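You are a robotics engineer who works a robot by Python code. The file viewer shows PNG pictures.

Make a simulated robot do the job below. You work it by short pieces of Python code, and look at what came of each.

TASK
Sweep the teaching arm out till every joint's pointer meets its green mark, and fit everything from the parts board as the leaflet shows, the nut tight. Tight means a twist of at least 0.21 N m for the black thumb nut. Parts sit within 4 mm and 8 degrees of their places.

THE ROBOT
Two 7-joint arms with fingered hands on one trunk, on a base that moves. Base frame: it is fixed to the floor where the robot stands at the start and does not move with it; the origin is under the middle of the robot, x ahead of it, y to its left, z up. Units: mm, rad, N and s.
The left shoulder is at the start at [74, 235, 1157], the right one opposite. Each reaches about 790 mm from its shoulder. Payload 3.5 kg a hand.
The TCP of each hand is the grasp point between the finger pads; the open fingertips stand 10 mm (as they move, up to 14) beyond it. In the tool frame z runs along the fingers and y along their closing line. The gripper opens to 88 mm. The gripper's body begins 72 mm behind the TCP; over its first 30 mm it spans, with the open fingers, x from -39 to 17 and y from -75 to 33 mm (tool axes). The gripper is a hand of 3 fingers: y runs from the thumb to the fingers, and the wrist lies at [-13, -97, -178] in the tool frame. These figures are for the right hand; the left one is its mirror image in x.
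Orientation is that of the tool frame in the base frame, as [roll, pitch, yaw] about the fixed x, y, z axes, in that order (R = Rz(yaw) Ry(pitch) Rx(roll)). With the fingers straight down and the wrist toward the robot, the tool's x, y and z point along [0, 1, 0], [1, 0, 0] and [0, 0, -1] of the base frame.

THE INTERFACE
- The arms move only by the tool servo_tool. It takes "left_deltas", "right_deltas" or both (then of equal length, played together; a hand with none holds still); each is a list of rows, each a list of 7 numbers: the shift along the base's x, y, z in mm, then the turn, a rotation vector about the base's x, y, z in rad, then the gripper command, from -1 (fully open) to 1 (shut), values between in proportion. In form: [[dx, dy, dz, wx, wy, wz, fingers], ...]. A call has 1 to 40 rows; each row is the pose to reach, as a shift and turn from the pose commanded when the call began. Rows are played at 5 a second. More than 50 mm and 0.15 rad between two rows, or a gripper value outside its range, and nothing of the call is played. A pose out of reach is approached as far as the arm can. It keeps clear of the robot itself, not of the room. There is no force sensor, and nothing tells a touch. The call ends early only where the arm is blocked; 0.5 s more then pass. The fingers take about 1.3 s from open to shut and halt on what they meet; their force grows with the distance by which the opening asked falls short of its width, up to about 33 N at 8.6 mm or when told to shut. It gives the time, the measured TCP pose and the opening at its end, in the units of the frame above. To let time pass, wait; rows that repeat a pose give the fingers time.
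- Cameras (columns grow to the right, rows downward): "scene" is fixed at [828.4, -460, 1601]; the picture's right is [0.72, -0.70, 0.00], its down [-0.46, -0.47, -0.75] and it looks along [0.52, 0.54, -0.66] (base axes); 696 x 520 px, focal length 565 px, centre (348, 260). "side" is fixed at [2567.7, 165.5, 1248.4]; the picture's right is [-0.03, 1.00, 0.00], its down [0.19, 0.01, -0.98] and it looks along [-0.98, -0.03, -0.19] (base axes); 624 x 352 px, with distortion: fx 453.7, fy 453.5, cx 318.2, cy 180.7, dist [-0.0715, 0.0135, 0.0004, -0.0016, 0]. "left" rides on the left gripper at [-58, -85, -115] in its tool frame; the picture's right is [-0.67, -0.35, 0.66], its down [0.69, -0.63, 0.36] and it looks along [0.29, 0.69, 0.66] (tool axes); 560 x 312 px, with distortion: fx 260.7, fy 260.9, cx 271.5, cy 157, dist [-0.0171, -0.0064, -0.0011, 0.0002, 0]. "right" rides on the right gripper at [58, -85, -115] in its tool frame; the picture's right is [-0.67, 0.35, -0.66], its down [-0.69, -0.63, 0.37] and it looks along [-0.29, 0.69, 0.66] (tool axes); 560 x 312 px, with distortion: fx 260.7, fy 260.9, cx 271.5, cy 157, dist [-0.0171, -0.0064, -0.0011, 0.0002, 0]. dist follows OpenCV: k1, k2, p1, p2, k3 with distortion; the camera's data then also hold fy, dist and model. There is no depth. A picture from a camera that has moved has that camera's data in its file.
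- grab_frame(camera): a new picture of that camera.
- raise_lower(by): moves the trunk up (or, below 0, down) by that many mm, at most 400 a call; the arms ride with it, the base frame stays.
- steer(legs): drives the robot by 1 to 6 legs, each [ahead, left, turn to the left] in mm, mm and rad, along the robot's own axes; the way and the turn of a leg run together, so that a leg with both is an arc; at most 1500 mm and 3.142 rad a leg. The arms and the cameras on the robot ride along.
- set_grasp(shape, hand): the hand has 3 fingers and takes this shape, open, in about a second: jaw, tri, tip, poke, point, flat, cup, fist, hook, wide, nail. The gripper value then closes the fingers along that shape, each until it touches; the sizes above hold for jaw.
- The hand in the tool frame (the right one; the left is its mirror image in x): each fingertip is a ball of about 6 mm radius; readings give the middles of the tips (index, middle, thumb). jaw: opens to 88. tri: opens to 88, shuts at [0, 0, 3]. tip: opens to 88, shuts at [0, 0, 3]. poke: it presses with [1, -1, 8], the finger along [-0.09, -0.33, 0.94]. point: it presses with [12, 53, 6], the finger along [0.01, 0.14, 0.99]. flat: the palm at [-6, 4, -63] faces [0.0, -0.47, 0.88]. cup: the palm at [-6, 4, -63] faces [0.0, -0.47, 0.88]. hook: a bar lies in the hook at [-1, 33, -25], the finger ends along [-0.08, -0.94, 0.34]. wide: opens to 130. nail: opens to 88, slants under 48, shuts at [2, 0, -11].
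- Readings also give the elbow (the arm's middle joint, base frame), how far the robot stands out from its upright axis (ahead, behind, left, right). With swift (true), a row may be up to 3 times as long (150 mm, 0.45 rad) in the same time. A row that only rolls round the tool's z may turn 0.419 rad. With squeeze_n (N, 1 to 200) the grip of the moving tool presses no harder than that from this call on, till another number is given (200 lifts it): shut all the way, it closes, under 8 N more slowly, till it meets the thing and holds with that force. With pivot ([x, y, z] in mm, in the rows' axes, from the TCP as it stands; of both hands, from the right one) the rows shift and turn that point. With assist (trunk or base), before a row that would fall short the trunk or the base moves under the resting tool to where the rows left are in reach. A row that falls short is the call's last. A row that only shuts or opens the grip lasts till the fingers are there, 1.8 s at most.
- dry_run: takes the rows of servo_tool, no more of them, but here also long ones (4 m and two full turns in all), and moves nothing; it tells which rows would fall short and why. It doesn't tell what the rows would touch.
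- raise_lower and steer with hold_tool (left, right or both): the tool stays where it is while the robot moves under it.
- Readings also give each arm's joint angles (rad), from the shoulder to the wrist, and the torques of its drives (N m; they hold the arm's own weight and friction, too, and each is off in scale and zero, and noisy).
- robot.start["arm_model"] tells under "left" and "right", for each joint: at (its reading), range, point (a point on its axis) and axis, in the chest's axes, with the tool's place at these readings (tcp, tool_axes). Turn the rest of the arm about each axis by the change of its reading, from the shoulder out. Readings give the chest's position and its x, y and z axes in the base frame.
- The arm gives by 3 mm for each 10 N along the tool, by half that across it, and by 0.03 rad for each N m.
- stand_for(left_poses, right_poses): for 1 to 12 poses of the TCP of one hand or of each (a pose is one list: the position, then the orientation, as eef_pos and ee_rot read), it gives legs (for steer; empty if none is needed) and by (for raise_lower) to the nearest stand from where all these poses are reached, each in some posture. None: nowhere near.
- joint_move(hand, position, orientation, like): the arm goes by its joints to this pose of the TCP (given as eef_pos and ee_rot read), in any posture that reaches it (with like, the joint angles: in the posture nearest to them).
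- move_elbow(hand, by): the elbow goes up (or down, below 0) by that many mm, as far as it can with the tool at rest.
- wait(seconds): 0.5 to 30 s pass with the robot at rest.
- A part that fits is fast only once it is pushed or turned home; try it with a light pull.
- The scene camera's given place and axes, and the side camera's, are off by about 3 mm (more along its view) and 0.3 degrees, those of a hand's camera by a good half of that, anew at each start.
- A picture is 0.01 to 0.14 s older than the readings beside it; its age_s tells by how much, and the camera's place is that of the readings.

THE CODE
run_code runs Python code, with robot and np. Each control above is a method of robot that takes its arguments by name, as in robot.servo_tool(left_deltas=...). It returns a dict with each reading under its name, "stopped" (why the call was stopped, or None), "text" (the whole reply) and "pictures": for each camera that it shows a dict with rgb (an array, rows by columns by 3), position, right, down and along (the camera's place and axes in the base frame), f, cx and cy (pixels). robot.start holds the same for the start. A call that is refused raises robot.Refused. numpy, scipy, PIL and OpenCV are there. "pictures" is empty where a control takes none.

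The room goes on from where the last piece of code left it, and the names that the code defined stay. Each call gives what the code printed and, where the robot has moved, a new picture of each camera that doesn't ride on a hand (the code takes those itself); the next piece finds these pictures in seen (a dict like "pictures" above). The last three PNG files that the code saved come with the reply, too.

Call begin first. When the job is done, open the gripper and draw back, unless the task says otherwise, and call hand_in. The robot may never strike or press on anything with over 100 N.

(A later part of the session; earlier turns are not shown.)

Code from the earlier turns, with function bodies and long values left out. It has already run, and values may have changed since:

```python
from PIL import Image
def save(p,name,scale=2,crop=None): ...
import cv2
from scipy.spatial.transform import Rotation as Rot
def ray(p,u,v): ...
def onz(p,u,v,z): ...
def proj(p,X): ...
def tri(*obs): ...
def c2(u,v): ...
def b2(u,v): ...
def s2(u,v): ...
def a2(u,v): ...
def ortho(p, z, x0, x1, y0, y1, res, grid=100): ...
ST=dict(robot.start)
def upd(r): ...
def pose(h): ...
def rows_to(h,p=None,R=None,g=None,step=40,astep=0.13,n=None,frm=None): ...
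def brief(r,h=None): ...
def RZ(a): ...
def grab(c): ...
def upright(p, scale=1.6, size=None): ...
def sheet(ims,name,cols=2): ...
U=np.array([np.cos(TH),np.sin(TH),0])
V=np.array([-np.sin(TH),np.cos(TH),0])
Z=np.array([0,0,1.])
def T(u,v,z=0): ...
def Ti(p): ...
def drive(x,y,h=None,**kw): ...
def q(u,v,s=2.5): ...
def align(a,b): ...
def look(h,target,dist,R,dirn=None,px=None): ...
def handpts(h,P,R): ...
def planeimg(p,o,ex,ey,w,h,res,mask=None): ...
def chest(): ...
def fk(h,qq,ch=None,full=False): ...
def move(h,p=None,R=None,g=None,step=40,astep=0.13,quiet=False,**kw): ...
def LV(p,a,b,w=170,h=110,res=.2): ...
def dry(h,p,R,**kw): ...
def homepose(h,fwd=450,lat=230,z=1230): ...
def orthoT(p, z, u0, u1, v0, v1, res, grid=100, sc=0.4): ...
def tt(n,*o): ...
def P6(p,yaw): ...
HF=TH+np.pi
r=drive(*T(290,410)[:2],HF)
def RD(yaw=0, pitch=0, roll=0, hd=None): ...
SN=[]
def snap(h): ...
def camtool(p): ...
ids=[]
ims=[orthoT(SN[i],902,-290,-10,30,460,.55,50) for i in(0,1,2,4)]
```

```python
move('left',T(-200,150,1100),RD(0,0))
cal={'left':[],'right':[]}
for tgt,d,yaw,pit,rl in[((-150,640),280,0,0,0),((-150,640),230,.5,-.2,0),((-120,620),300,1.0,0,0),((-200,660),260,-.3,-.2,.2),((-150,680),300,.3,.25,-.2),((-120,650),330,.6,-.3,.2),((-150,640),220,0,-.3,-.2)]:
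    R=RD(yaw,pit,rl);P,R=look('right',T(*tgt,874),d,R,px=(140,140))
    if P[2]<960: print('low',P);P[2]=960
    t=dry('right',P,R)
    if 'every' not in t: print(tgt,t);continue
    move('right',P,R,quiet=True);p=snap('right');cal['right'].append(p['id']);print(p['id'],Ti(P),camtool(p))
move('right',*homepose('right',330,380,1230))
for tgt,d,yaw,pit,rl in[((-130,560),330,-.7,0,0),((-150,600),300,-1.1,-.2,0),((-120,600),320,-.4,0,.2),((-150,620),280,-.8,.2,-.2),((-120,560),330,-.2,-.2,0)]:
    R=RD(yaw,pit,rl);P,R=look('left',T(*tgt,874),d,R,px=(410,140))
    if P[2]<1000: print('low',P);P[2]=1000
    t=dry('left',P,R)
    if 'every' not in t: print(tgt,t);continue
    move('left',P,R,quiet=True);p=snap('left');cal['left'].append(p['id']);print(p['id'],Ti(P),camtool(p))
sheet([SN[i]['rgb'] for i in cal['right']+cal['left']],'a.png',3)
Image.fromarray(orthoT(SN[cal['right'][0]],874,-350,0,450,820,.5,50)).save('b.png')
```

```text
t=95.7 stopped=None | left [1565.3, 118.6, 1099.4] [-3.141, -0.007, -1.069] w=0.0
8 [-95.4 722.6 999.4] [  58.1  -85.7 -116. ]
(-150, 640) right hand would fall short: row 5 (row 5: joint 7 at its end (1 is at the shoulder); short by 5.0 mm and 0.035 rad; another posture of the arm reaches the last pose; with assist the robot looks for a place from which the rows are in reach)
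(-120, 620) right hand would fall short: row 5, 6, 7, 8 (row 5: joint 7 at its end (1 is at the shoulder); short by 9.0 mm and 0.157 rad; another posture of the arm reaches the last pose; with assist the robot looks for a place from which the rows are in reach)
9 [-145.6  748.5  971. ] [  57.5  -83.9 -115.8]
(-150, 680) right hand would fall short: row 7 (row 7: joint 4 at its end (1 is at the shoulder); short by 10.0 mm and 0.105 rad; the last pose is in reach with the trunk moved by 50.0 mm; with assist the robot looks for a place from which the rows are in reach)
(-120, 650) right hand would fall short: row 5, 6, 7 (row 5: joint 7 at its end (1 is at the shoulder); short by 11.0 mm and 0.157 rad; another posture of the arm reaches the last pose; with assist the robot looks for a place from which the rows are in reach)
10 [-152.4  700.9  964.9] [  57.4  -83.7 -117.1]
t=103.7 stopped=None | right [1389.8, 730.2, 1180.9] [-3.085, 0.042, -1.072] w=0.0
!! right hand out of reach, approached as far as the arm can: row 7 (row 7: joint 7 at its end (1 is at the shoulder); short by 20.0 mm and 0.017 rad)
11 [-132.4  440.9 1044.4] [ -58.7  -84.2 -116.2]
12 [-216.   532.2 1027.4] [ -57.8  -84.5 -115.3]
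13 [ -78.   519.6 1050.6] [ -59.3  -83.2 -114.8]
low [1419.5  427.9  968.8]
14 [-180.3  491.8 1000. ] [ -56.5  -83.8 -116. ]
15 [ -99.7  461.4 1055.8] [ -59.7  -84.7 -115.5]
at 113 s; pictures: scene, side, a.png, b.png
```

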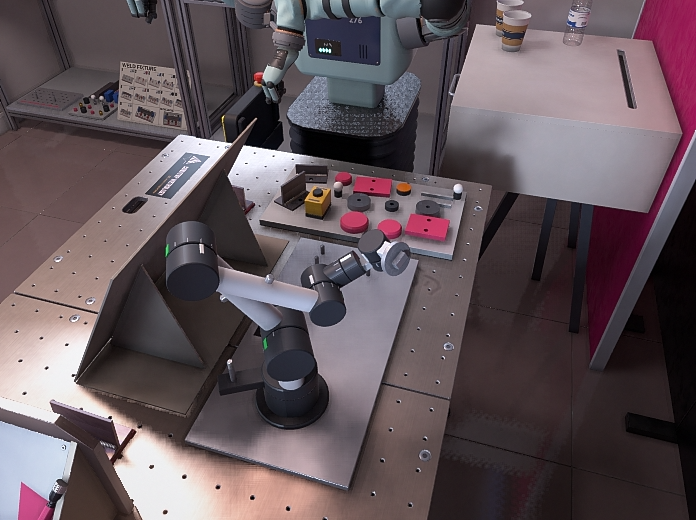

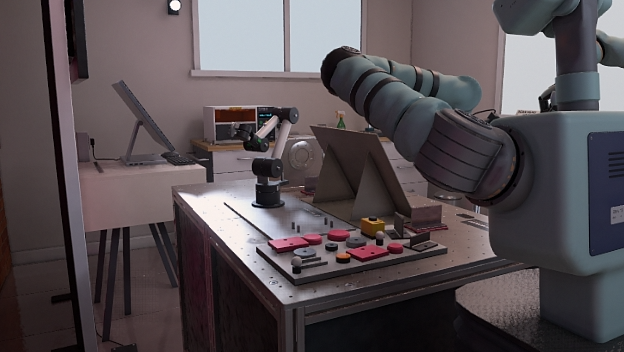

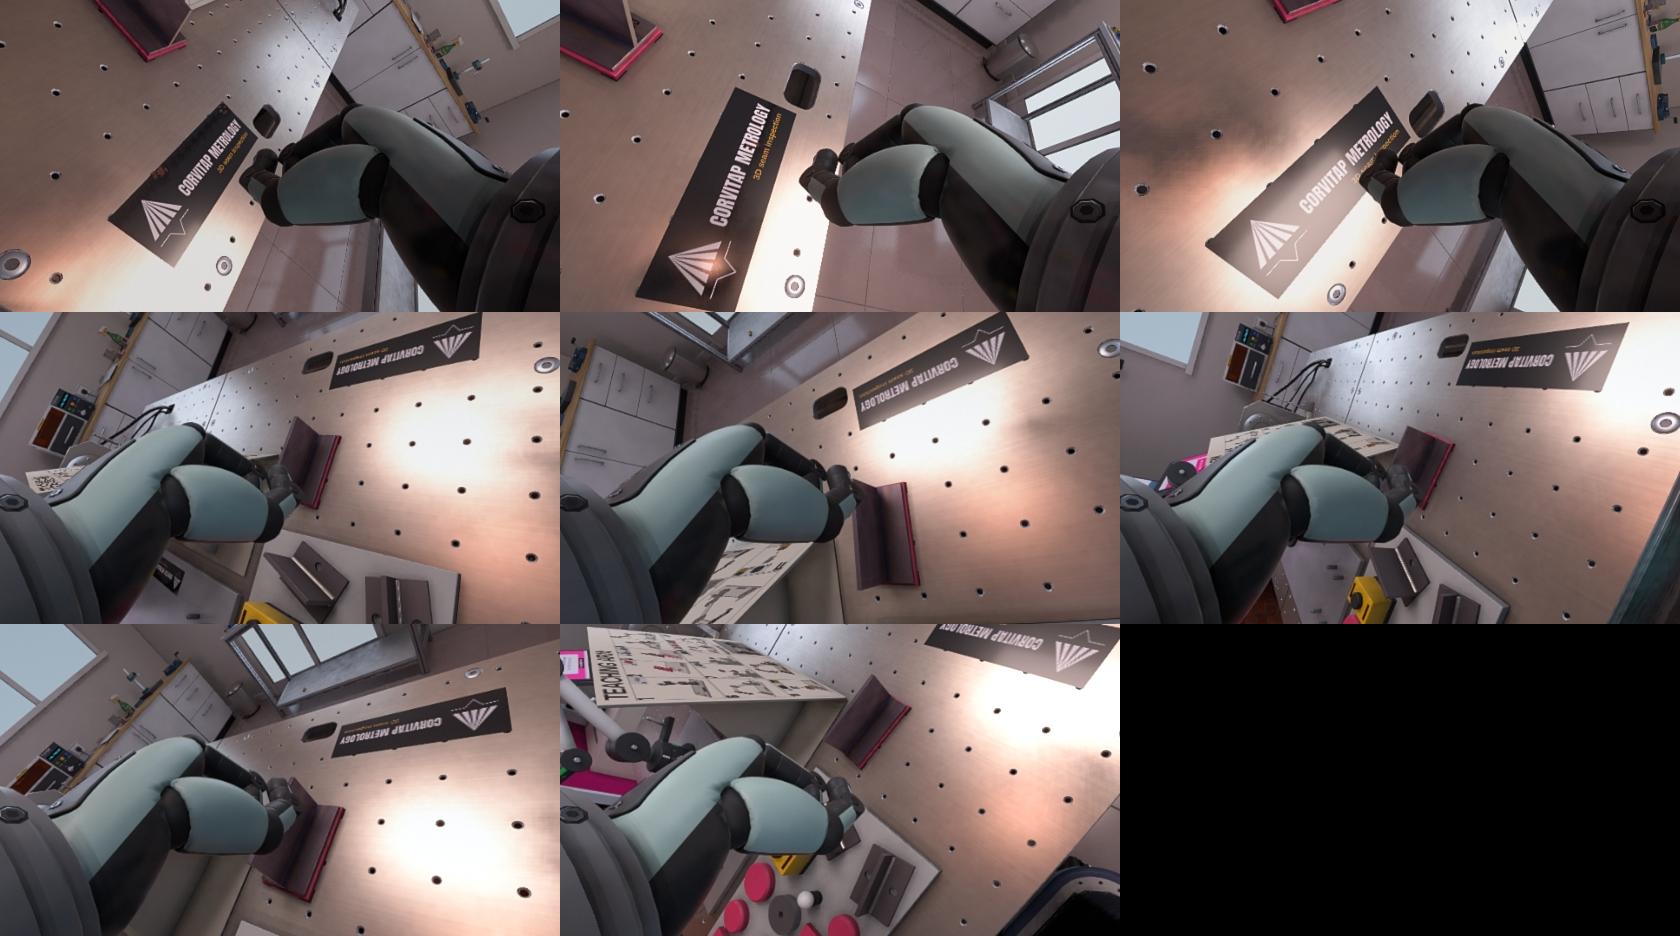

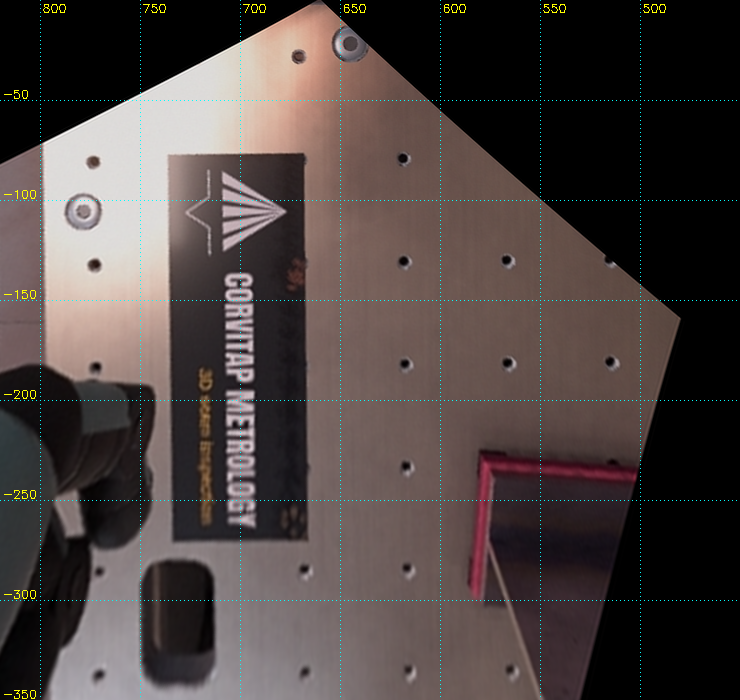

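```python
from scipy.optimize import least_squares
def gray(p): return cv2.cvtColor(np.ascontiguousarray(p['rgb']),cv2.COLOR_RGB2GRAY).astype(float)
def blob(g,uv,rad):
    u,v=uv;r=int(np.ceil(rad*2+4));u0,v0=int(round(u)),int(round(v))
    if u0<r or v0<r or u0>=g.shape[1]-r or v0>=g.shape[0]-r: return None
    w=g[v0-r:v0+r+1,u0-r:u0+r+1]
    border=np.r_[w[0],w[-1],w[:,0],w[:,-1]];bg=np.median(border)
    if border.std()>0.12*bg+2 or bg<60: return None
    mn=w.min()
    if mn>0.55*bg: return None
    wt=np.clip((0.85*bg-w)/(0.85*bg-(mn+0.25*(bg-mn))),0,1)
    n,lab=cv2.connectedComponents((wt>0).astype('u1'));k=lab.ravel()[w.argmin()];wt=wt*(lab==k)
    yy,xx=np.mgrid[-r:r+1,-r:r+1];s=wt.sum()
    return np.array([u0+(wt*xx).sum()/s,v0+(wt*yy).sum()/s])
def gridpt(gp,i,j):
    u0,v0,z,th,s=gp;c,sn=np.cos(th),np.sin(th)
    return T(u0+s*(c*i-sn*j),v0+s*(sn*i+c*j),z)
gp=np.array([-79.5,618.5,874,-0.009,51.4])
def detect(p,gp):
    g=gray(p);out=[]
    for i in range(-8,2):
        for j in range(-12,4):
            X=gridpt(gp,i,j);c=X-p['position'];zc=c@p['along']
            if zc<50 or np.linalg.norm(c)>520 or abs(c@p['right']/zc)>1.15 or abs(c@p['down']/zc)>.7: continue
            uv=proj(p,X);b=blob(g,uv,3.2*260/zc)
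            if b is not None and np.linalg.norm(b-uv)<5: out.append((i,j,b))
    return out
DET={p['id']:detect(p,gp) for p in SN}
print({k:len(v) for k,v in DET.items()})
def camR(p): return np.stack([p['right'],p['down'],p['along']],1)
def setcam(p,pos,R):
    o=dict(p);o['position']=pos;o['right'],o['down'],o['along']=R[:,0],R[:,1],R[:,2];return o
def corr(p,x): R=camR(p);return setcam(p,p['position']+R@x[:3],R@Rot.from_rotvec(x[3:]).as_matrix())
NOM={'left':(np.array([-58,-85,-115.]),None),'right':(np.array([58,-85,-115.]),None)}
for h in NOM:
    ps=[p for p in SN if p['h']==h]
    Rm=Rot.from_matrix([p['R'].T@camR(p) for p in ps]);m=Rm.mean()
    NOM[h]=(np.mean([camtool(p) for p in ps],0),m.as_matrix());print(h,NOM[h][0],np.std([camtool(p) for p in ps],0),(m.inv()*Rm).as_rotvec().std(0).round(4).tolist())
def fromtcp(p): return setcam(p,p['P']+p['R']@NOM[p['h']][0],p['R']@NOM[p['h']][1])
for mode,f in(('pic',lambda p:p),('tcp',fromtcp)):
    def res(x):
        r=[]
        for k,d in DET.items():
            if len(d)<2: continue
            p=SN[k];c=corr(f(p),x[5:11] if p['h']=='left' else x[11:17])
            r.append((proj(c,[gridpt(x[:5],i,j) for i,j,b in d])-np.array([b for i,j,b in d])).ravel())
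        return np.concatenate(r+[x[5:8]/4,x[8:11]/.008,x[11:14]/4,x[14:17]/.008])
    s=least_squares(res,np.r_[gp,np.zeros(12)],loss='soft_l1',f_scale=.5,x_scale=np.r_[1,1,1,.003,.1,[1,1,1,.003,.003,.003]*2])
    print(mode,np.round(s.x,4).tolist(),'rms',np.sqrt(np.mean(s.fun**2)),'med',np.median(abs(s.fun)))
```

```text
{0: 1, 1: 1, 2: 0, 3: 0, 4: 2, 5: 0, 6: 0, 7: 0, 8: 23, 9: 9, 10: 15, 11: 11, 12: 13, 13: 15, 14: 10, 15: 9}
left [ -58.4  -84.7 -115.7] [0.8 0.9 0.8] [0.0016, 0.0013, 0.0013]
right [  57.7  -84.5 -116.3] [0.3 0.9 0.6] [0.0006, 0.0009, 0.0007]
pic [-81.8766, 621.7472, 875.8488, 0.0096, 51.2091, -4.0469, 1.6539, -2.574, -0.0011, -0.0003, -0.0004, 1.1029, -0.4178, 1.9204, 0.0011, 0.0063, -0.0007] rms 0.762744566352381 med 0.24447838114521403
tcp [-80.5251, 621.6945, 880.3067, 0.0045, 50.7257, -3.8025, 0.7147, -2.0982, 0.0051, -0.0009, 0.0023, 2.7811, 1.0306, -0.3153, 0.0015, 0.0024, 0.0064] rms 0.8128651284842325 med 0.24283779923912086
at 113 s; pictures: none, as the robot has not moved
```

```python
gp=np.array([-81,621.5,876,0.0096,51.2])
def detect(p,gp,tol=6):
    g=gray(p);out=[]
    for i in range(-8,2):
        for j in range(-12,4):
            X=gridpt(gp,i,j);c=X-p['position'];zc=c@p['along']
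            if zc<50 or np.linalg.norm(c)>520 or abs(c@p['right']/zc)>1.15 or abs(c@p['down']/zc)>.7: continue
            uv=proj(p,X);b=blob(g,uv,3.2*260/zc)
            if b is not None:
                b=blob(g,b,2.8*260/zc)
                if b is not None and np.linalg.norm(b-uv)<tol: out.append((i,j,b))
    return out
DET={p['id']:detect(p,gp) for p in SN}
print({k:len(v) for k,v in DET.items()})
use=[k for k in DET if len(DET[k])>=6]
for mode,f in(('pic',lambda p:p),('tcp',fromtcp)):
    def res(x):
        r=[]
        for n,k in enumerate(use):
            d=DET[k];p=SN[k];c=corr(f(p),(x[5:11] if p['h']=='left' else x[11:17])+x[17+6*n:23+6*n])
            r.append((proj(c,[gridpt(x[:5],i,j) for i,j,b in d])-np.array([b for i,j,b in d])).ravel()/.25)
        return np.concatenate(r+[x[5:8]/2,x[8:11]/.003,x[11:14]/2,x[14:17]/.003,x[17:]/np.tile([.8]*3+[.002]*3,len(use))])
    s=least_squares(res,np.r_[gp,np.zeros(12+6*len(use))],loss='soft_l1',f_scale=2,x_scale=np.r_[1,1,1,.003,.1,[1,1,1,.003,.003,.003]*(2+len(use))])
    print(mode,np.round(s.x[:17],4).tolist(),'cost',s.cost,len(s.fun))
    print(s.x[17:].reshape(-1,6)*[1,1,1,1000,1000,1000])
```

```text
{0: 0, 1: 0, 2: 0, 3: 1, 4: 0, 5: 0, 6: 0, 7: 0, 8: 22, 9: 15, 10: 16, 11: 22, 12: 20, 13: 22, 14: 17, 15: 24}
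pic [-81.0364, 621.9452, 877.8989, 0.0082, 50.3536, -2.0562, -0.7658, -0.7522, -0.0025, 0.0005, 0.003, 1.0722, 1.0128, 2.9158, 0.0017, 0.0003, 0.0022] cost 38.46196756351033 376
[[ 0.6 -0.4  0.7 -0.1  0.6  2.2]
 [ 0.2  0.2 -0.  -0.1 -0.5 -0.6]
 [-0.6  0.3 -0.2  0.9  0.1 -0.4]
 [ 0.6  0.3  0.3 -1.2  0.5  1. ]
 [ 0.1 -0.2  0.   0.6  0.5  0.8]
 [-0.5 -0.4 -0.3 -1.  -0.7  0.2]
 [ 0.1  0.1 -0.6  0.3  0.6 -1.5]
 [-0.7  0.   0.4  0.2 -0.8  0.6]]
tcp [-79.6741, 621.7936, 879.99, 0.0082, 50.0478, -1.4981, -1.6499, -1.071, -0.0021, 0.0003, 0.0031, 0.7474, 1.5452, 1.6094, 0.0016, 0.0002, 0.0022] cost 37.58100081067351 376
[[-0.  -0.2 -0.   0.7  0.8  1.5]
 [ 0.1  0.4  0.5 -0.8 -0.   0.2]
 [ 0.1  0.  -0.2  0.9 -0.7 -0.7]
 [ 0.6 -0.4 -0.1 -0.8  1.  -0.3]
 [ 0.4 -0.  -0.1 -0.4  0.  -1. ]
 [-0.3 -0.8  0.5 -0.1  0.1  1.6]
 [-1.1  0.5 -0.2  0.3  0.1  0.3]
 [-0.   0.5 -0.2  0.  -1.1  0.7]]
at 113 s; pictures: none, as the robot has not moved
```

```python
for h,s_ in(('left',-1),('right',1)):
    NOM[h]=(np.array([58*s_,-85,-115.4]),NOM[h][1])
def avgcam(p):
    a=fromtcp(p);R=Rot.from_matrix([camR(a),camR(p)]).mean().as_matrix()
    return setcam(p,(a['position']+p['position'])/2,R)
f=avgcam
def res(x):
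    r=[]
    for n,k in enumerate(use):
        d=DET[k];p=SN[k];c=corr(f(p),(x[5:11] if p['h']=='left' else x[11:17])+x[17+6*n:23+6*n])
        r.append((proj(c,[gridpt(x[:5],i,j) for i,j,b in d])-np.array([b for i,j,b in d])).ravel()/.25)
    return np.concatenate(r+[[(x[4]-50)/.01],x[5:8]/2,x[8:11]/.003,x[11:14]/2,x[14:17]/.003,x[17:]/np.tile([.5]*3+[.0012]*3,len(use))])
s=least_squares(res,np.r_[-80,621.8,880,.0082,50,np.zeros(12+6*len(use))],loss='soft_l1',f_scale=2,x_scale=np.r_[1,1,1,.003,.1,[1,1,1,.003,.003,.003]*(2+len(use))])
print(np.round(s.x[:17],4).tolist(),'cost',s.cost)
print(s.x[17:].reshape(-1,6)*[1,1,1,1000,1000,1000])
cov=np.linalg.inv(s.jac.T@s.jac);print(np.round(np.sqrt(np.diag(cov))[:17],4).tolist())
gp=s.x[:5];CC={'left':s.x[5:11],'right':s.x[11:17]}
def cc(p): return corr(avgcam(p),CC[p['h']]) if 'h' in p else p
def hand(p):
    # best hand pose of a snap
    a=avgcam(p);R=camR(a)@NOM[p['h']][1].T;return a['position']-R@NOM[p['h']][0],R
def fdark(p,X,rad):
    c=cc(p);zc=(X-c['position'])@c['along'];return proj(c,X),rad*260/zc
ims=[orthoT(cc(SN[i]),906,-290,-10,30,460,.55,50) for i in(0,1,2,4)]
sheet(ims,'a.png',2)
```

```text
[-80.569, 622.3683, 879.3679, 0.0077, 50.0005, -1.4363, -2.2296, -0.0058, -0.002, 0.0007, 0.0035, 1.4133, 1.2615, 2.8648, 0.0015, 0.0005, 0.0026] cost 40.24149093362594
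[[ 0.3 -0.4  0.4  0.1  0.7  1.5]
 [ 0.   0.3  0.1 -0.4 -0.2 -0.3]
 [-0.2  0.2 -0.3  0.6 -0.4 -0.7]
 [ 0.6 -0.1  0.3 -0.7  0.8  0.1]
 [ 0.1 -0.1 -0.   0.1  0.1 -0.1]
 [-0.3 -0.4  0.1 -0.1 -0.3  0.4]
 [-0.3  0.3 -0.3  0.1  0.2 -0.4]
 [-0.2  0.2 -0.   0.2 -0.6  0.4]]
[0.677, 0.624, 0.8863, 0.0018, 0.01, 0.8153, 0.6831, 0.8302, 0.0014, 0.001, 0.0014, 0.7755, 0.713, 0.875, 0.0014, 0.0011, 0.0017]
at 113 s; pictures: a.png
```

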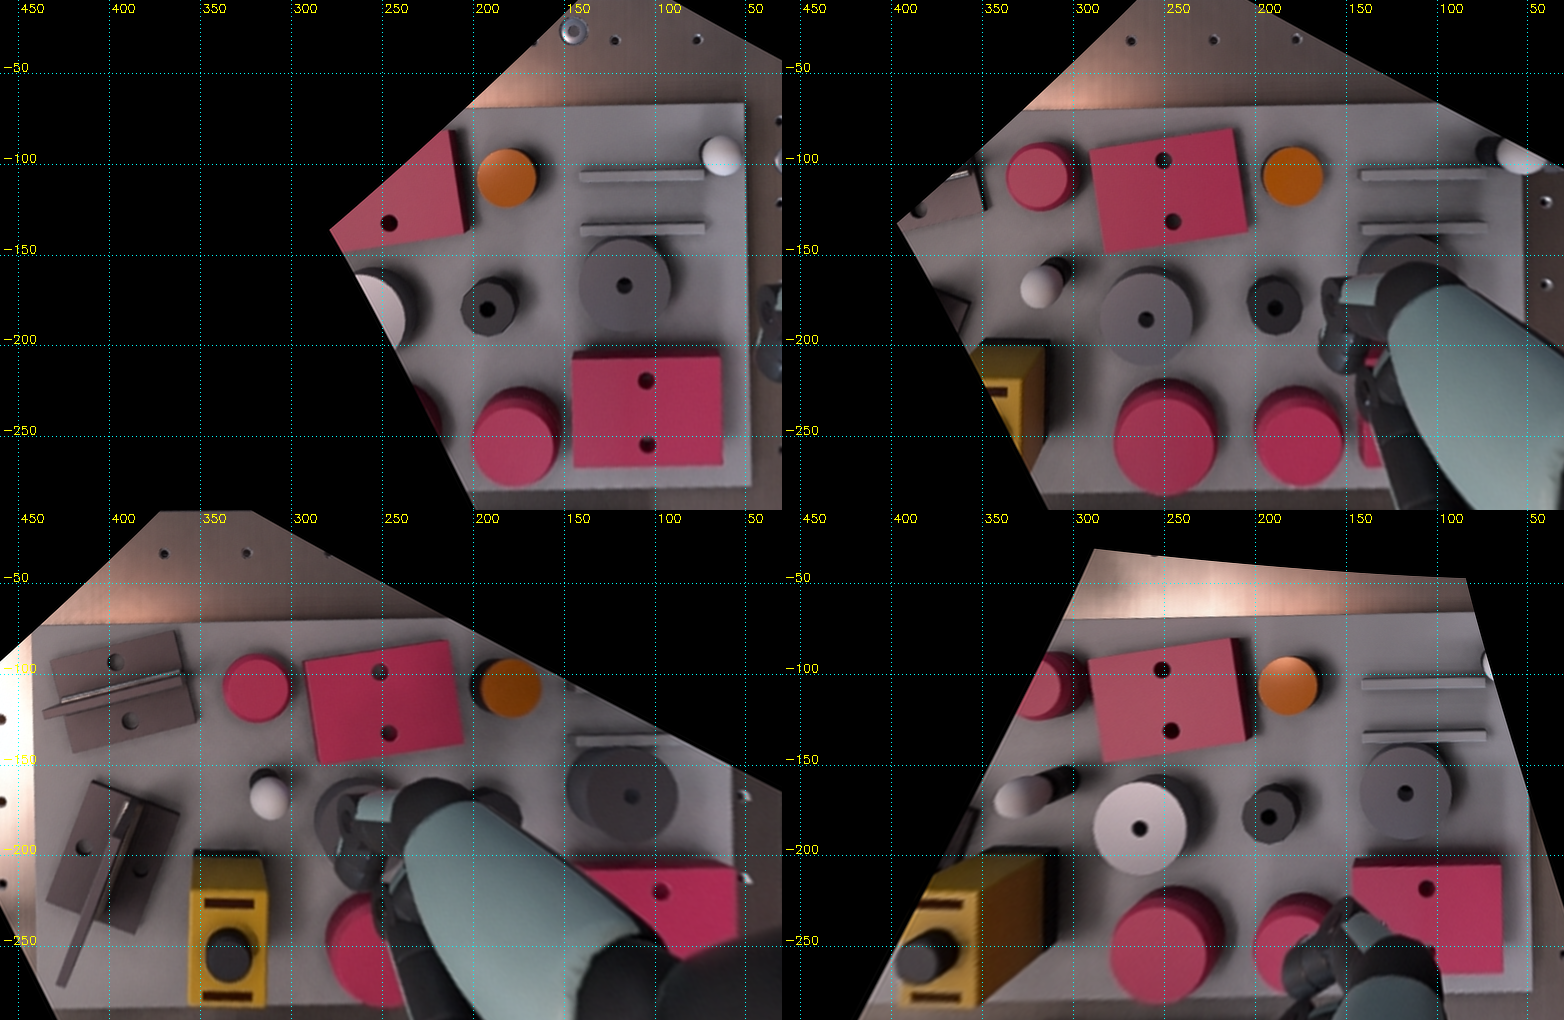

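```python
from scipy.ndimage import map_coordinates
def circle(c,r,n=Z,k=36,a0=0,a1=2*np.pi,e1=None):
    n=np.array(n,float);n/=np.linalg.norm(n)
    if e1 is None: e1=np.cross(n,[0,0,1.]) if abs(n[2])<.9 else U-n*(U@n)
    e1=e1/np.linalg.norm(e1);e2=np.cross(n,e1);a=np.linspace(a0,a1,k,endpoint=False)
    return np.array(c)+r*(np.cos(a)[:,None]*e1+np.sin(a)[:,None]*e2),-np.sin(a)[:,None]*e1+np.cos(a)[:,None]*e2
def seg(a,b,k=10,m=.08):
    a=np.array(a,float);b=np.array(b,float);t=np.linspace(m,1-m,k)[:,None];d=(b-a)/np.linalg.norm(b-a)
    return a+t*(b-a),np.tile(d,(k,1))
def cat(*cs): return np.concatenate([c[0] for c in cs]),np.concatenate([c[1] for c in cs])
def pj(p,X):
    X=np.atleast_2d(X)-p['position'];c=X@camR(p);zc=np.maximum(c[:,2],1);x=c[:,0]/zc;y=c[:,1]/zc;r2=np.minimum(x*x+y*y,3)
    k=p.get('dist',np.zeros(5));rad=1+k[0]*r2+k[1]*r2*r2
    return np.stack([p['f']*(x*rad+2*k[2]*x*y+k[3]*(r2+2*x*x))+p['cx'],p.get('fy',p['f'])*(y*rad+k[2]*(r2+2*y*y)+2*k[3]*x*y)+p['cy']],1)
def edges(p,X,Tn,search,thr=.02):
    if 'lg' not in p: p['lg']=cv2.GaussianBlur(np.sqrt(p['rgb'].astype('f4')/255+.01),(0,0),.6)
    uv=pj(p,X);t=pj(p,X+Tn*.2)-uv;t/=np.linalg.norm(t,axis=1)[:,None]+1e-9;n=np.stack([-t[:,1],t[:,0]],1)
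    s=np.arange(-search-1,search+1.01,.25);pts=uv[:,None,:]+s[None,:,None]*n[:,None,:]
    pr=np.stack([map_coordinates(p['lg'][:,:,c],[pts[...,1],pts[...,0]],order=1,mode='nearest') for c in range(3)],-1)
    g=np.linalg.norm(pr[:,4:]-pr[:,:-4],axis=-1);sg=s[2:-2]
    gw=g*np.exp(-.5*(sg/(search*1.2))**2)
    k=gw.argmax(1);ok=(k>0)&(k<len(sg)-1);k=np.clip(k,2,len(sg)-3);I=np.arange(len(k))
    a,b,c=g[I,k-2],g[I,k],g[I,k+2];off=np.clip(.5*(a-c)/np.minimum(a-2*b+c,-1e-6),-1,1)*.5
    H,W=p['rgb'].shape[:2]
    ok&=(b>thr)&(uv[:,0]>3)&(uv[:,0]<W-4)&(uv[:,1]>3)&(uv[:,1]<H-4)
    if 'mask' in p: ok&=~p['mask'][np.clip(uv[:,1].round().astype(int),0,H-1),np.clip(uv[:,0].round().astype(int),0,W-1)]
    return uv+n*(sg[k]+off)[:,None],n,ok
def fit(model,x0,pics,sig=None,searches=(4,2.5,1.5),thr=.02):
    x0=np.array(x0,float);x=x0.copy();sig=np.full(len(x),20.) if sig is None else np.array(sig,float)
    for se in searches:
        E=[edges(p,*model(x,p),se,thr) for p in pics]
        def res(y): return np.concatenate([(((pj(p,model(y,p)[0])-e)*n).sum(1))[ok] for p,(e,n,ok) in zip(pics,E)]+[.5*(y-x0)/sig])
        s=least_squares(res,x,loss='cauchy',f_scale=.6,x_scale=np.minimum(sig,1));x=s.x
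    r=s.fun[:-len(x)];fit.info='n=%d med=%.2f'%(len(r),np.median(abs(r)) if len(r) else -1)
    return x
def zoom(p,X,half=40,size=400,draw=None,ticks=False):
    c=pj(p,X)[0] if len(X)==3 else np.array(X,float);s=size/(2*half);u0,v0=c[0]-half,c[1]-half
    M=np.array([[s,0,-u0*s],[0,s,-v0*s]]);im=cv2.warpAffine(np.ascontiguousarray(p['rgb']),M,(size,size),flags=cv2.INTER_CUBIC)
    if zoom.gamma!=1: im=(255*(im/255.)**zoom.gamma).astype('u1')
    if draw is not None:
        for a in pj(p,draw): cv2.circle(im,(int(round((a[0]-u0)*s)),int(round((a[1]-v0)*s))),1,(0,255,0),-1)
    if ticks:
        st=10 if half<=60 else 20
        for a in np.arange(np.ceil(u0/st)*st,u0+2*half,st): j=int((a-u0)*s);im[::6,j:j+1]=(0,255,255);cv2.putText(im,'%d'%a,(j+1,10),0,.35,(255,255,0),1)
        for a in np.arange(np.ceil(v0/st)*st,v0+2*half,st): j=int((a-v0)*s);im[j:j+1,::6]=(0,255,255);cv2.putText(im,'%d'%a,(1,j-1),0,.35,(255,255,0),1)
    return im
zoom.gamma=.75
def fistmask(h):
    m=np.zeros((312,560),'u1')
    poly=[(0,158),(45,180),(90,145),(135,122),(165,112),(200,107),(215,120),(270,148),(293,152),(306,188),(284,230),(215,234),(168,230),(130,275),(100,312),(0,312)] if h=='left' else [(560,140),(505,168),(455,135),(410,112),(350,100),(335,112),(285,140),(255,147),(236,180),(258,225),(300,230),(375,226),(410,280),(440,312),(560,312)]
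    cv2.fillPoly(m,[np.array(poly)],1);return m>0
C={}
for p in SN:
    C[p['id']]=cc(p);C[p['id']]['mask']=fistmask(p['h'])
def fr(a): return np.cos(a)*U+np.sin(a)*V,-np.sin(a)*U+np.cos(a)*V
def rect(c,e1,e2,w,l,k=10):
    cs=[c+e1*w/2*a+e2*l/2*b for a,b in((1,1),(-1,1),(-1,-1),(1,-1))]
    return cat(*[seg(cs[i],cs[(i+1)%4],k) for i in range(4)])
def m_pad(x,p):
    c=T(*x[:3]);e1,e2=fr(x[3]/50);return cat(rect(c,e1,e2,x[4],x[5]),circle(c+e1*x[6]/2,x[7],k=16),circle(c-e1*x[6]/2,x[7],k=16))
def m_disc(x,p): return cat(circle(T(*x[:3]),x[3]),circle(T(*x[:3]),x[4],k=14))
def m_circ(x,p): return circle(T(*x[:3]),x[3])
PARTS={};ims=[]
for n,m,x0,ids in[('padA',m_pad,[-114.5,248,905,8,58,80,34,4.5],[0,1,2,3,4]),('padB',m_pad,[-232,104.5,912,1,58,80,34,4.5],[0,4,5]),
   ('w1',m_disc,[-183,260,910,25,4],[1,3,4]),('w2',m_disc,[-165,117,910,25,4],[0,2,4]),('nut',m_disc,[-178,191,910,14,4],[0,1,4]),('lenscap',m_circ,[-107,180,908,16],[0,1,2,4]),
   ('capS',m_circ,[-107,318,908,16],[1,2,3]),('capM',m_circ,[-252,177,908,21],[0,1,5,6,7]),('capL',m_circ,[-252,250,908,25],[1,4,5,6])]:
    ps=[C[i] for i in ids];x=fit(m,x0,ps);PARTS[n]=x;print(n,x,fit.info)
    ims.append(zoom(ps[0],T(*x[:3]),60,400,m(x,ps[0])[0]))
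sheet(ims,'a.png',3)
```

```text
padA [-114.9  248.8  905.8    7.6   58.1   79.9   34.4    4.4] n=307 med=0.44
padB [-229.8  105.1  915.3    0.9   56.7   79.3   34.3    4.2] n=154 med=0.43
w1 [-183.4  260.8  909.5   25.     4. ] n=136 med=0.26
w2 [-164.5  116.9  910.2   25.1    4.2] n=132 med=0.53
nut [-176.7  190.   912.3   14.4    4. ] n=148 med=0.45
lenscap [-106.8  180.9  908.7   16.1] n=138 med=0.44
capS [-108.7  320.   906.7   17.3] n=107 med=0.63
capM [-252.5  177.3  911.3   22.6] n=155 med=0.89
capL [-251.6  250.5  911.3   26.6] n=126 med=0.63
at 113 s; pictures: a.png
```

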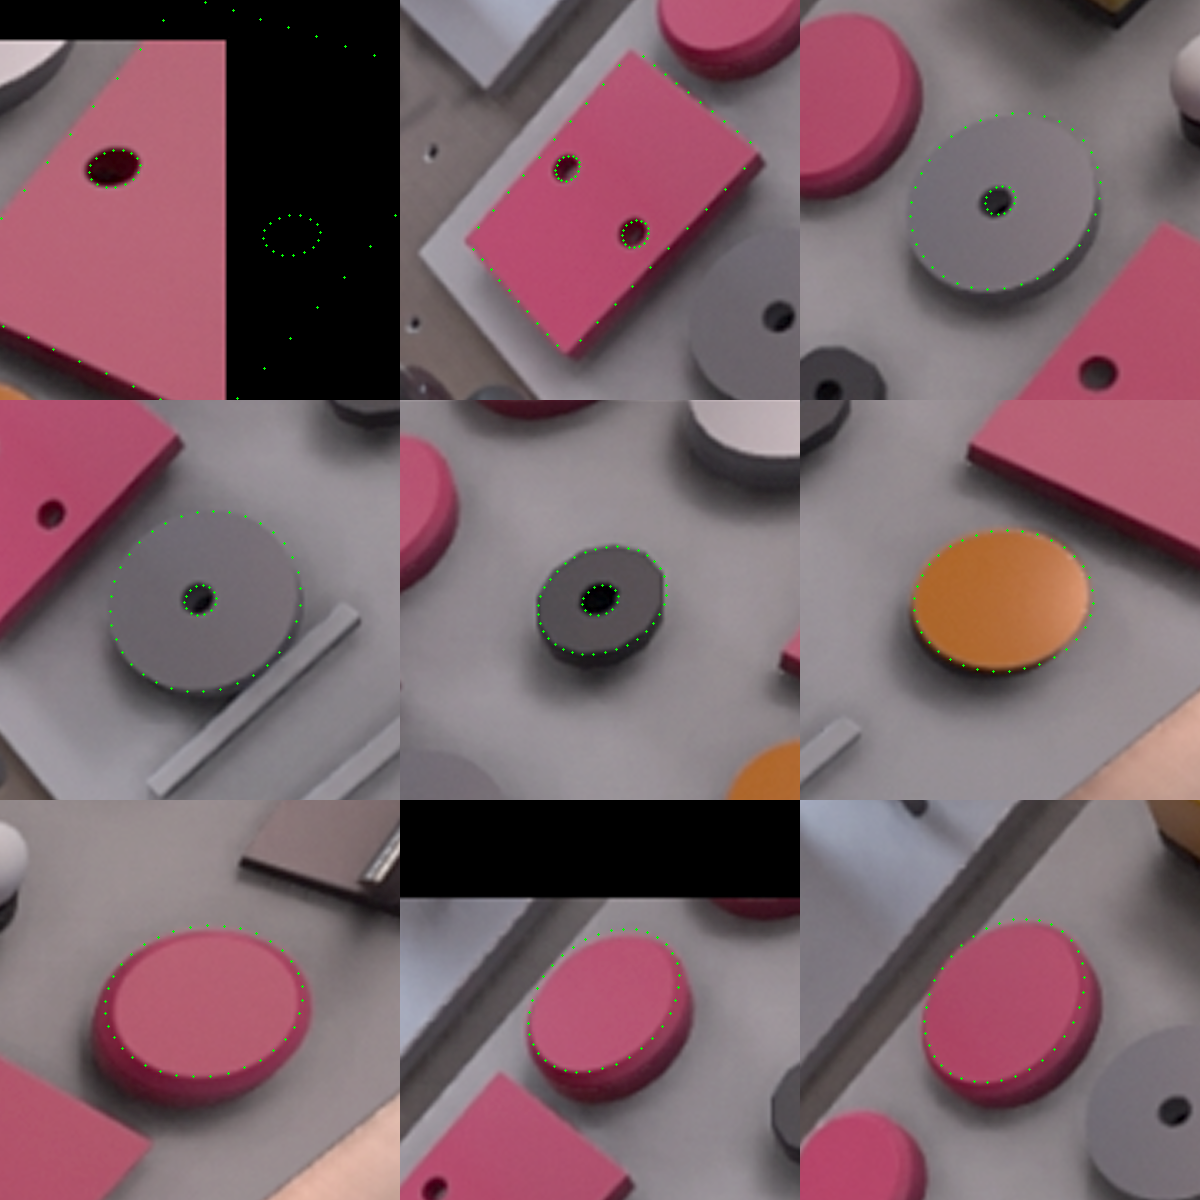

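```python
def sn(h):
    p=snap(h);c=cc(p);c['P'],c['R']=hand(p)
    if ST[h+'_shape']=='fist': c['mask']=fistmask(h)
    C[p['id']]=c;return c
move('left',T(-200,230,1080),RD(0,0))
ids=[]
for tgt,d,yaw,pit in[((-370,160),210,0,-.1),((-370,280),210,0,-.1),((-370,160),210,-.9,0.1),((-370,280),220,-1.0,0.1),((-370,160),220,.6,0.1)]:
    R=RD(yaw,pit);P,R=look('left',T(*tgt,905),d,R,px=(400,150))
    t=dry('left',P,R)
    if 'every' not in t: print(tgt,t);continue
    print(Ti(P))
    move('left',P,R,quiet=True);p=sn('left');ids.append(p['id'])
print(ids)
sheet([zoom(C[i],T(-370,v,902),45,540,ticks=True) for i,v in zip(ids,(160,280,160,280,160))],'a.png',3)
```

```text
t=115.7 stopped=None | left [1526.6, 188.9, 1080.5] [3.141, -0.001, -1.07] w=0.0
[-360.3   89.   973.4]
[-360.3  209.   973.4]
(-370, 160) left hand would fall short: row 8 (row 8: the arm is stretched; short by 3.0 mm and 0.017 rad; the last pose is in reach with the trunk moved by -150.0 mm; with assist the robot looks for a place from which the rows are in reach)
[-414.7  217.1  978.3]
[-305.9  117.2  978.3]
[16, 17, 18, 19]
at 125 s; pictures: scene, side, a.png
```

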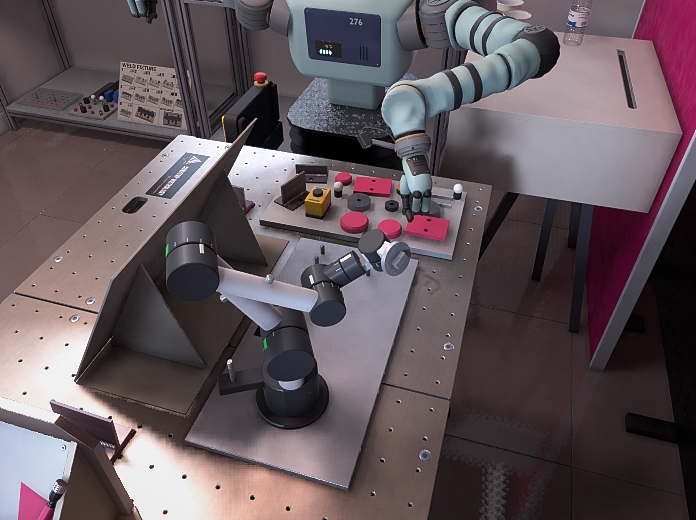

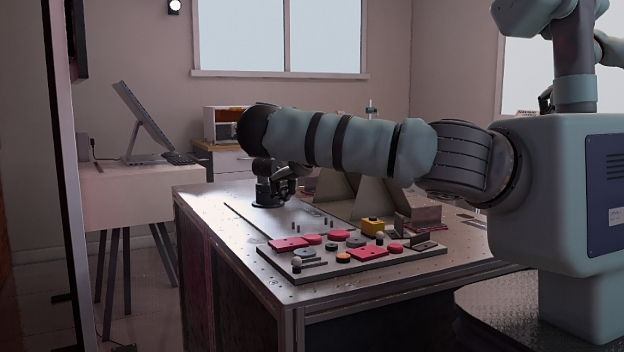

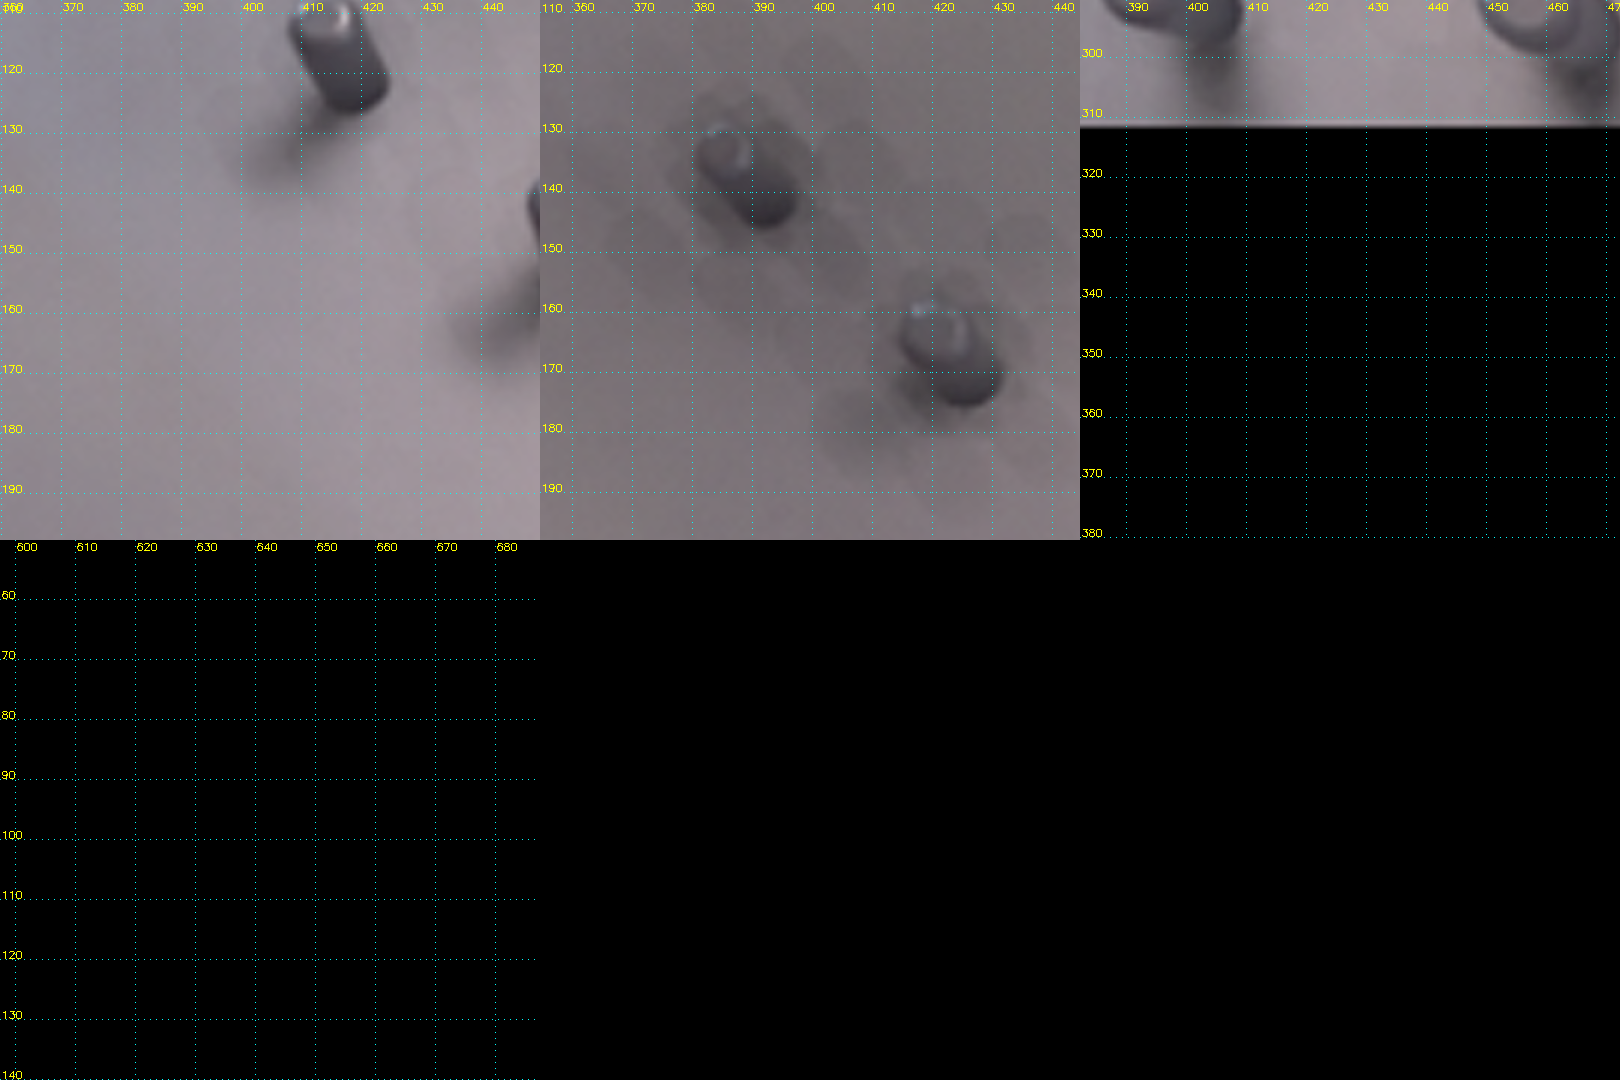

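```python
def cylsil(a,b,r,p,k=6,ends=(True,True),ch=0,ke=9):
    # outline of a cylinder from a to b as seen from p; ch = chamfer at the b end
    a=np.array(a,float);b=np.array(b,float);n=b-a;L=np.linalg.norm(n);n/=L
    w=p['position']-a;h=w@n;w=w-n*h;d=np.linalg.norm(w);w/=d;e2=np.cross(n,w);al=np.arccos(min(r/d,.999))
    out=[seg(a+r*(np.cos(al)*w+s*np.sin(al)*e2),b-n*ch+r*(np.cos(al)*w+s*np.sin(al)*e2),k,.15) for s in(1,-1)]
    if ends[0]: out.append(circle(a,r,n,ke,-al+.15,al,w) if h>0 else circle(a,r,n,ke,al+.15,2*np.pi-al,w))
    if ends[1]: out.append(circle(b-n*ch*.5,r-ch*.5,n,ke,al+.15,2*np.pi-al,w) if h>L else circle(b-n*ch*.5,r-ch*.5,n,ke,-al+.15,al,w))
    return cat(*out)
def pinpos(x):
    e1,e2=fr(x[2]/50);return [T(x[0],x[1],0)+e1*a*17+e2*b*x[3]/2 for b in(-1,1) for a in(1,-1)]
def m_pins(x,p): return cat(*[cylsil(c+Z*x[4],c+Z*x[5],x[6],p,ch=1.5) for c in pinpos(x)])
ps=[C[i] for i in(5,6,7,16,17,18,19)]
pa=Ti(tri((C[16],412.5,112),(C[7],352.5,143),(C[5],342.5,124))[0]);print(pa)
x=fit(m_pins,[-370,229,.5,102,888,908,4],ps,searches=(6,4,2,1.5),thr=.01);print(np.round(x,2).tolist(),fit.info);PINS=x
sheet([zoom(p,T(-370,v,902),50,500,m_pins(x,p)[0]) for p,v in zip(ps+[ps[1],ps[5]],(180,180,180,180,280,280,180,280,180))],'a.png',3)
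```

```text
[-385.8  183.8  904.6]
[-368.32, 229.89, 1.06, 99.95, 884.38, 914.52, 0.07] n=680 med=0.68
at 125 s; pictures: a.png
```

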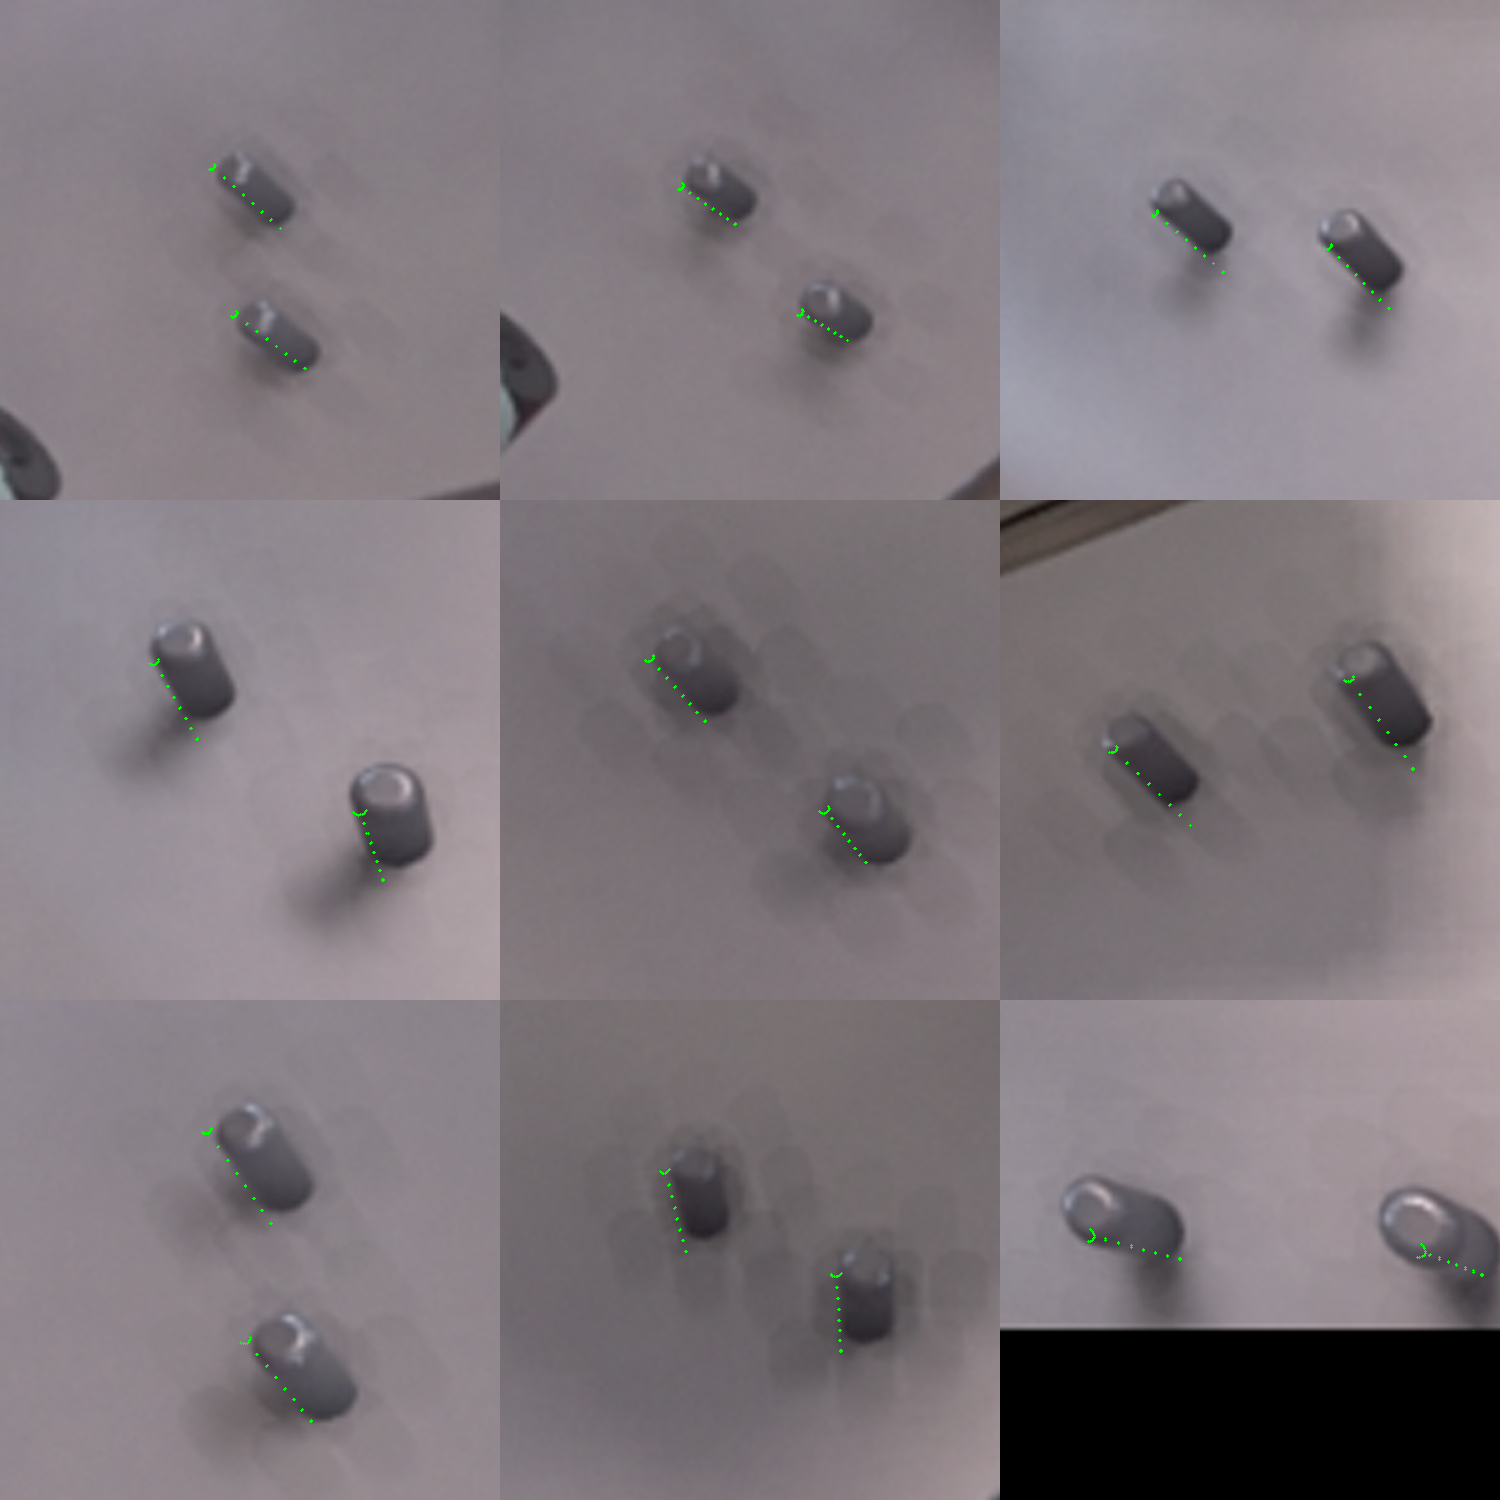

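```python
x=fit(m_pins,[-369.5,233.5,1.0,100,891,913,4],ps,sig=[5,5,1,1,4,4,.05],searches=(3,2,1.5),thr=.01);x=fit(m_pins,x,ps,sig=[5,5,1,1,4,4,.5],searches=(2,1.5),thr=.01);print(np.round(x,2).tolist(),fit.info);PINS=x
sheet([zoom(p,T(-370,v,902),40,400,m_pins(x,p)[0]) for p,v in zip(ps+[ps[1],ps[5]],(183,183,183,183,283,283,183,283,183))],'a.png',3)
print([Ti(c) for c in pinpos(x)])
for p in ps:
    y=fit(m_pins,x,[p],sig=[5,5,1,.01,.01,.01,.01],searches=(2,1.5),thr=.01);print(p['id'],np.round(y[:3],2),fit.info)
```

```text
[-367.25, 233.45, 0.38, 99.7, 893.31, 913.08, 3.79] n=715 med=0.45
[array([-349.9,  183.7,    0. ]), array([-383.9,  183.5,    0. ]), array([-350.6,  283.4,    0. ]), array([-384.6,  283.2,    0. ])]
5 [-366.   233.2    0.4] n=119 med=0.18
6 [-366.6  233.4    0.3] n=119 med=0.25
7 [-367.3  233.9    0.3] n=119 med=0.16
16 [-367.8  233.7    0.4] n=76 med=0.15
17 [-367.3  233.4    0.4] n=111 med=0.28
18 [-367.4  232.6    0.3] n=118 med=0.25
19 [-367.4  233.9    0.5] n=60 med=0.19
at 125 s; pictures: a.png
```

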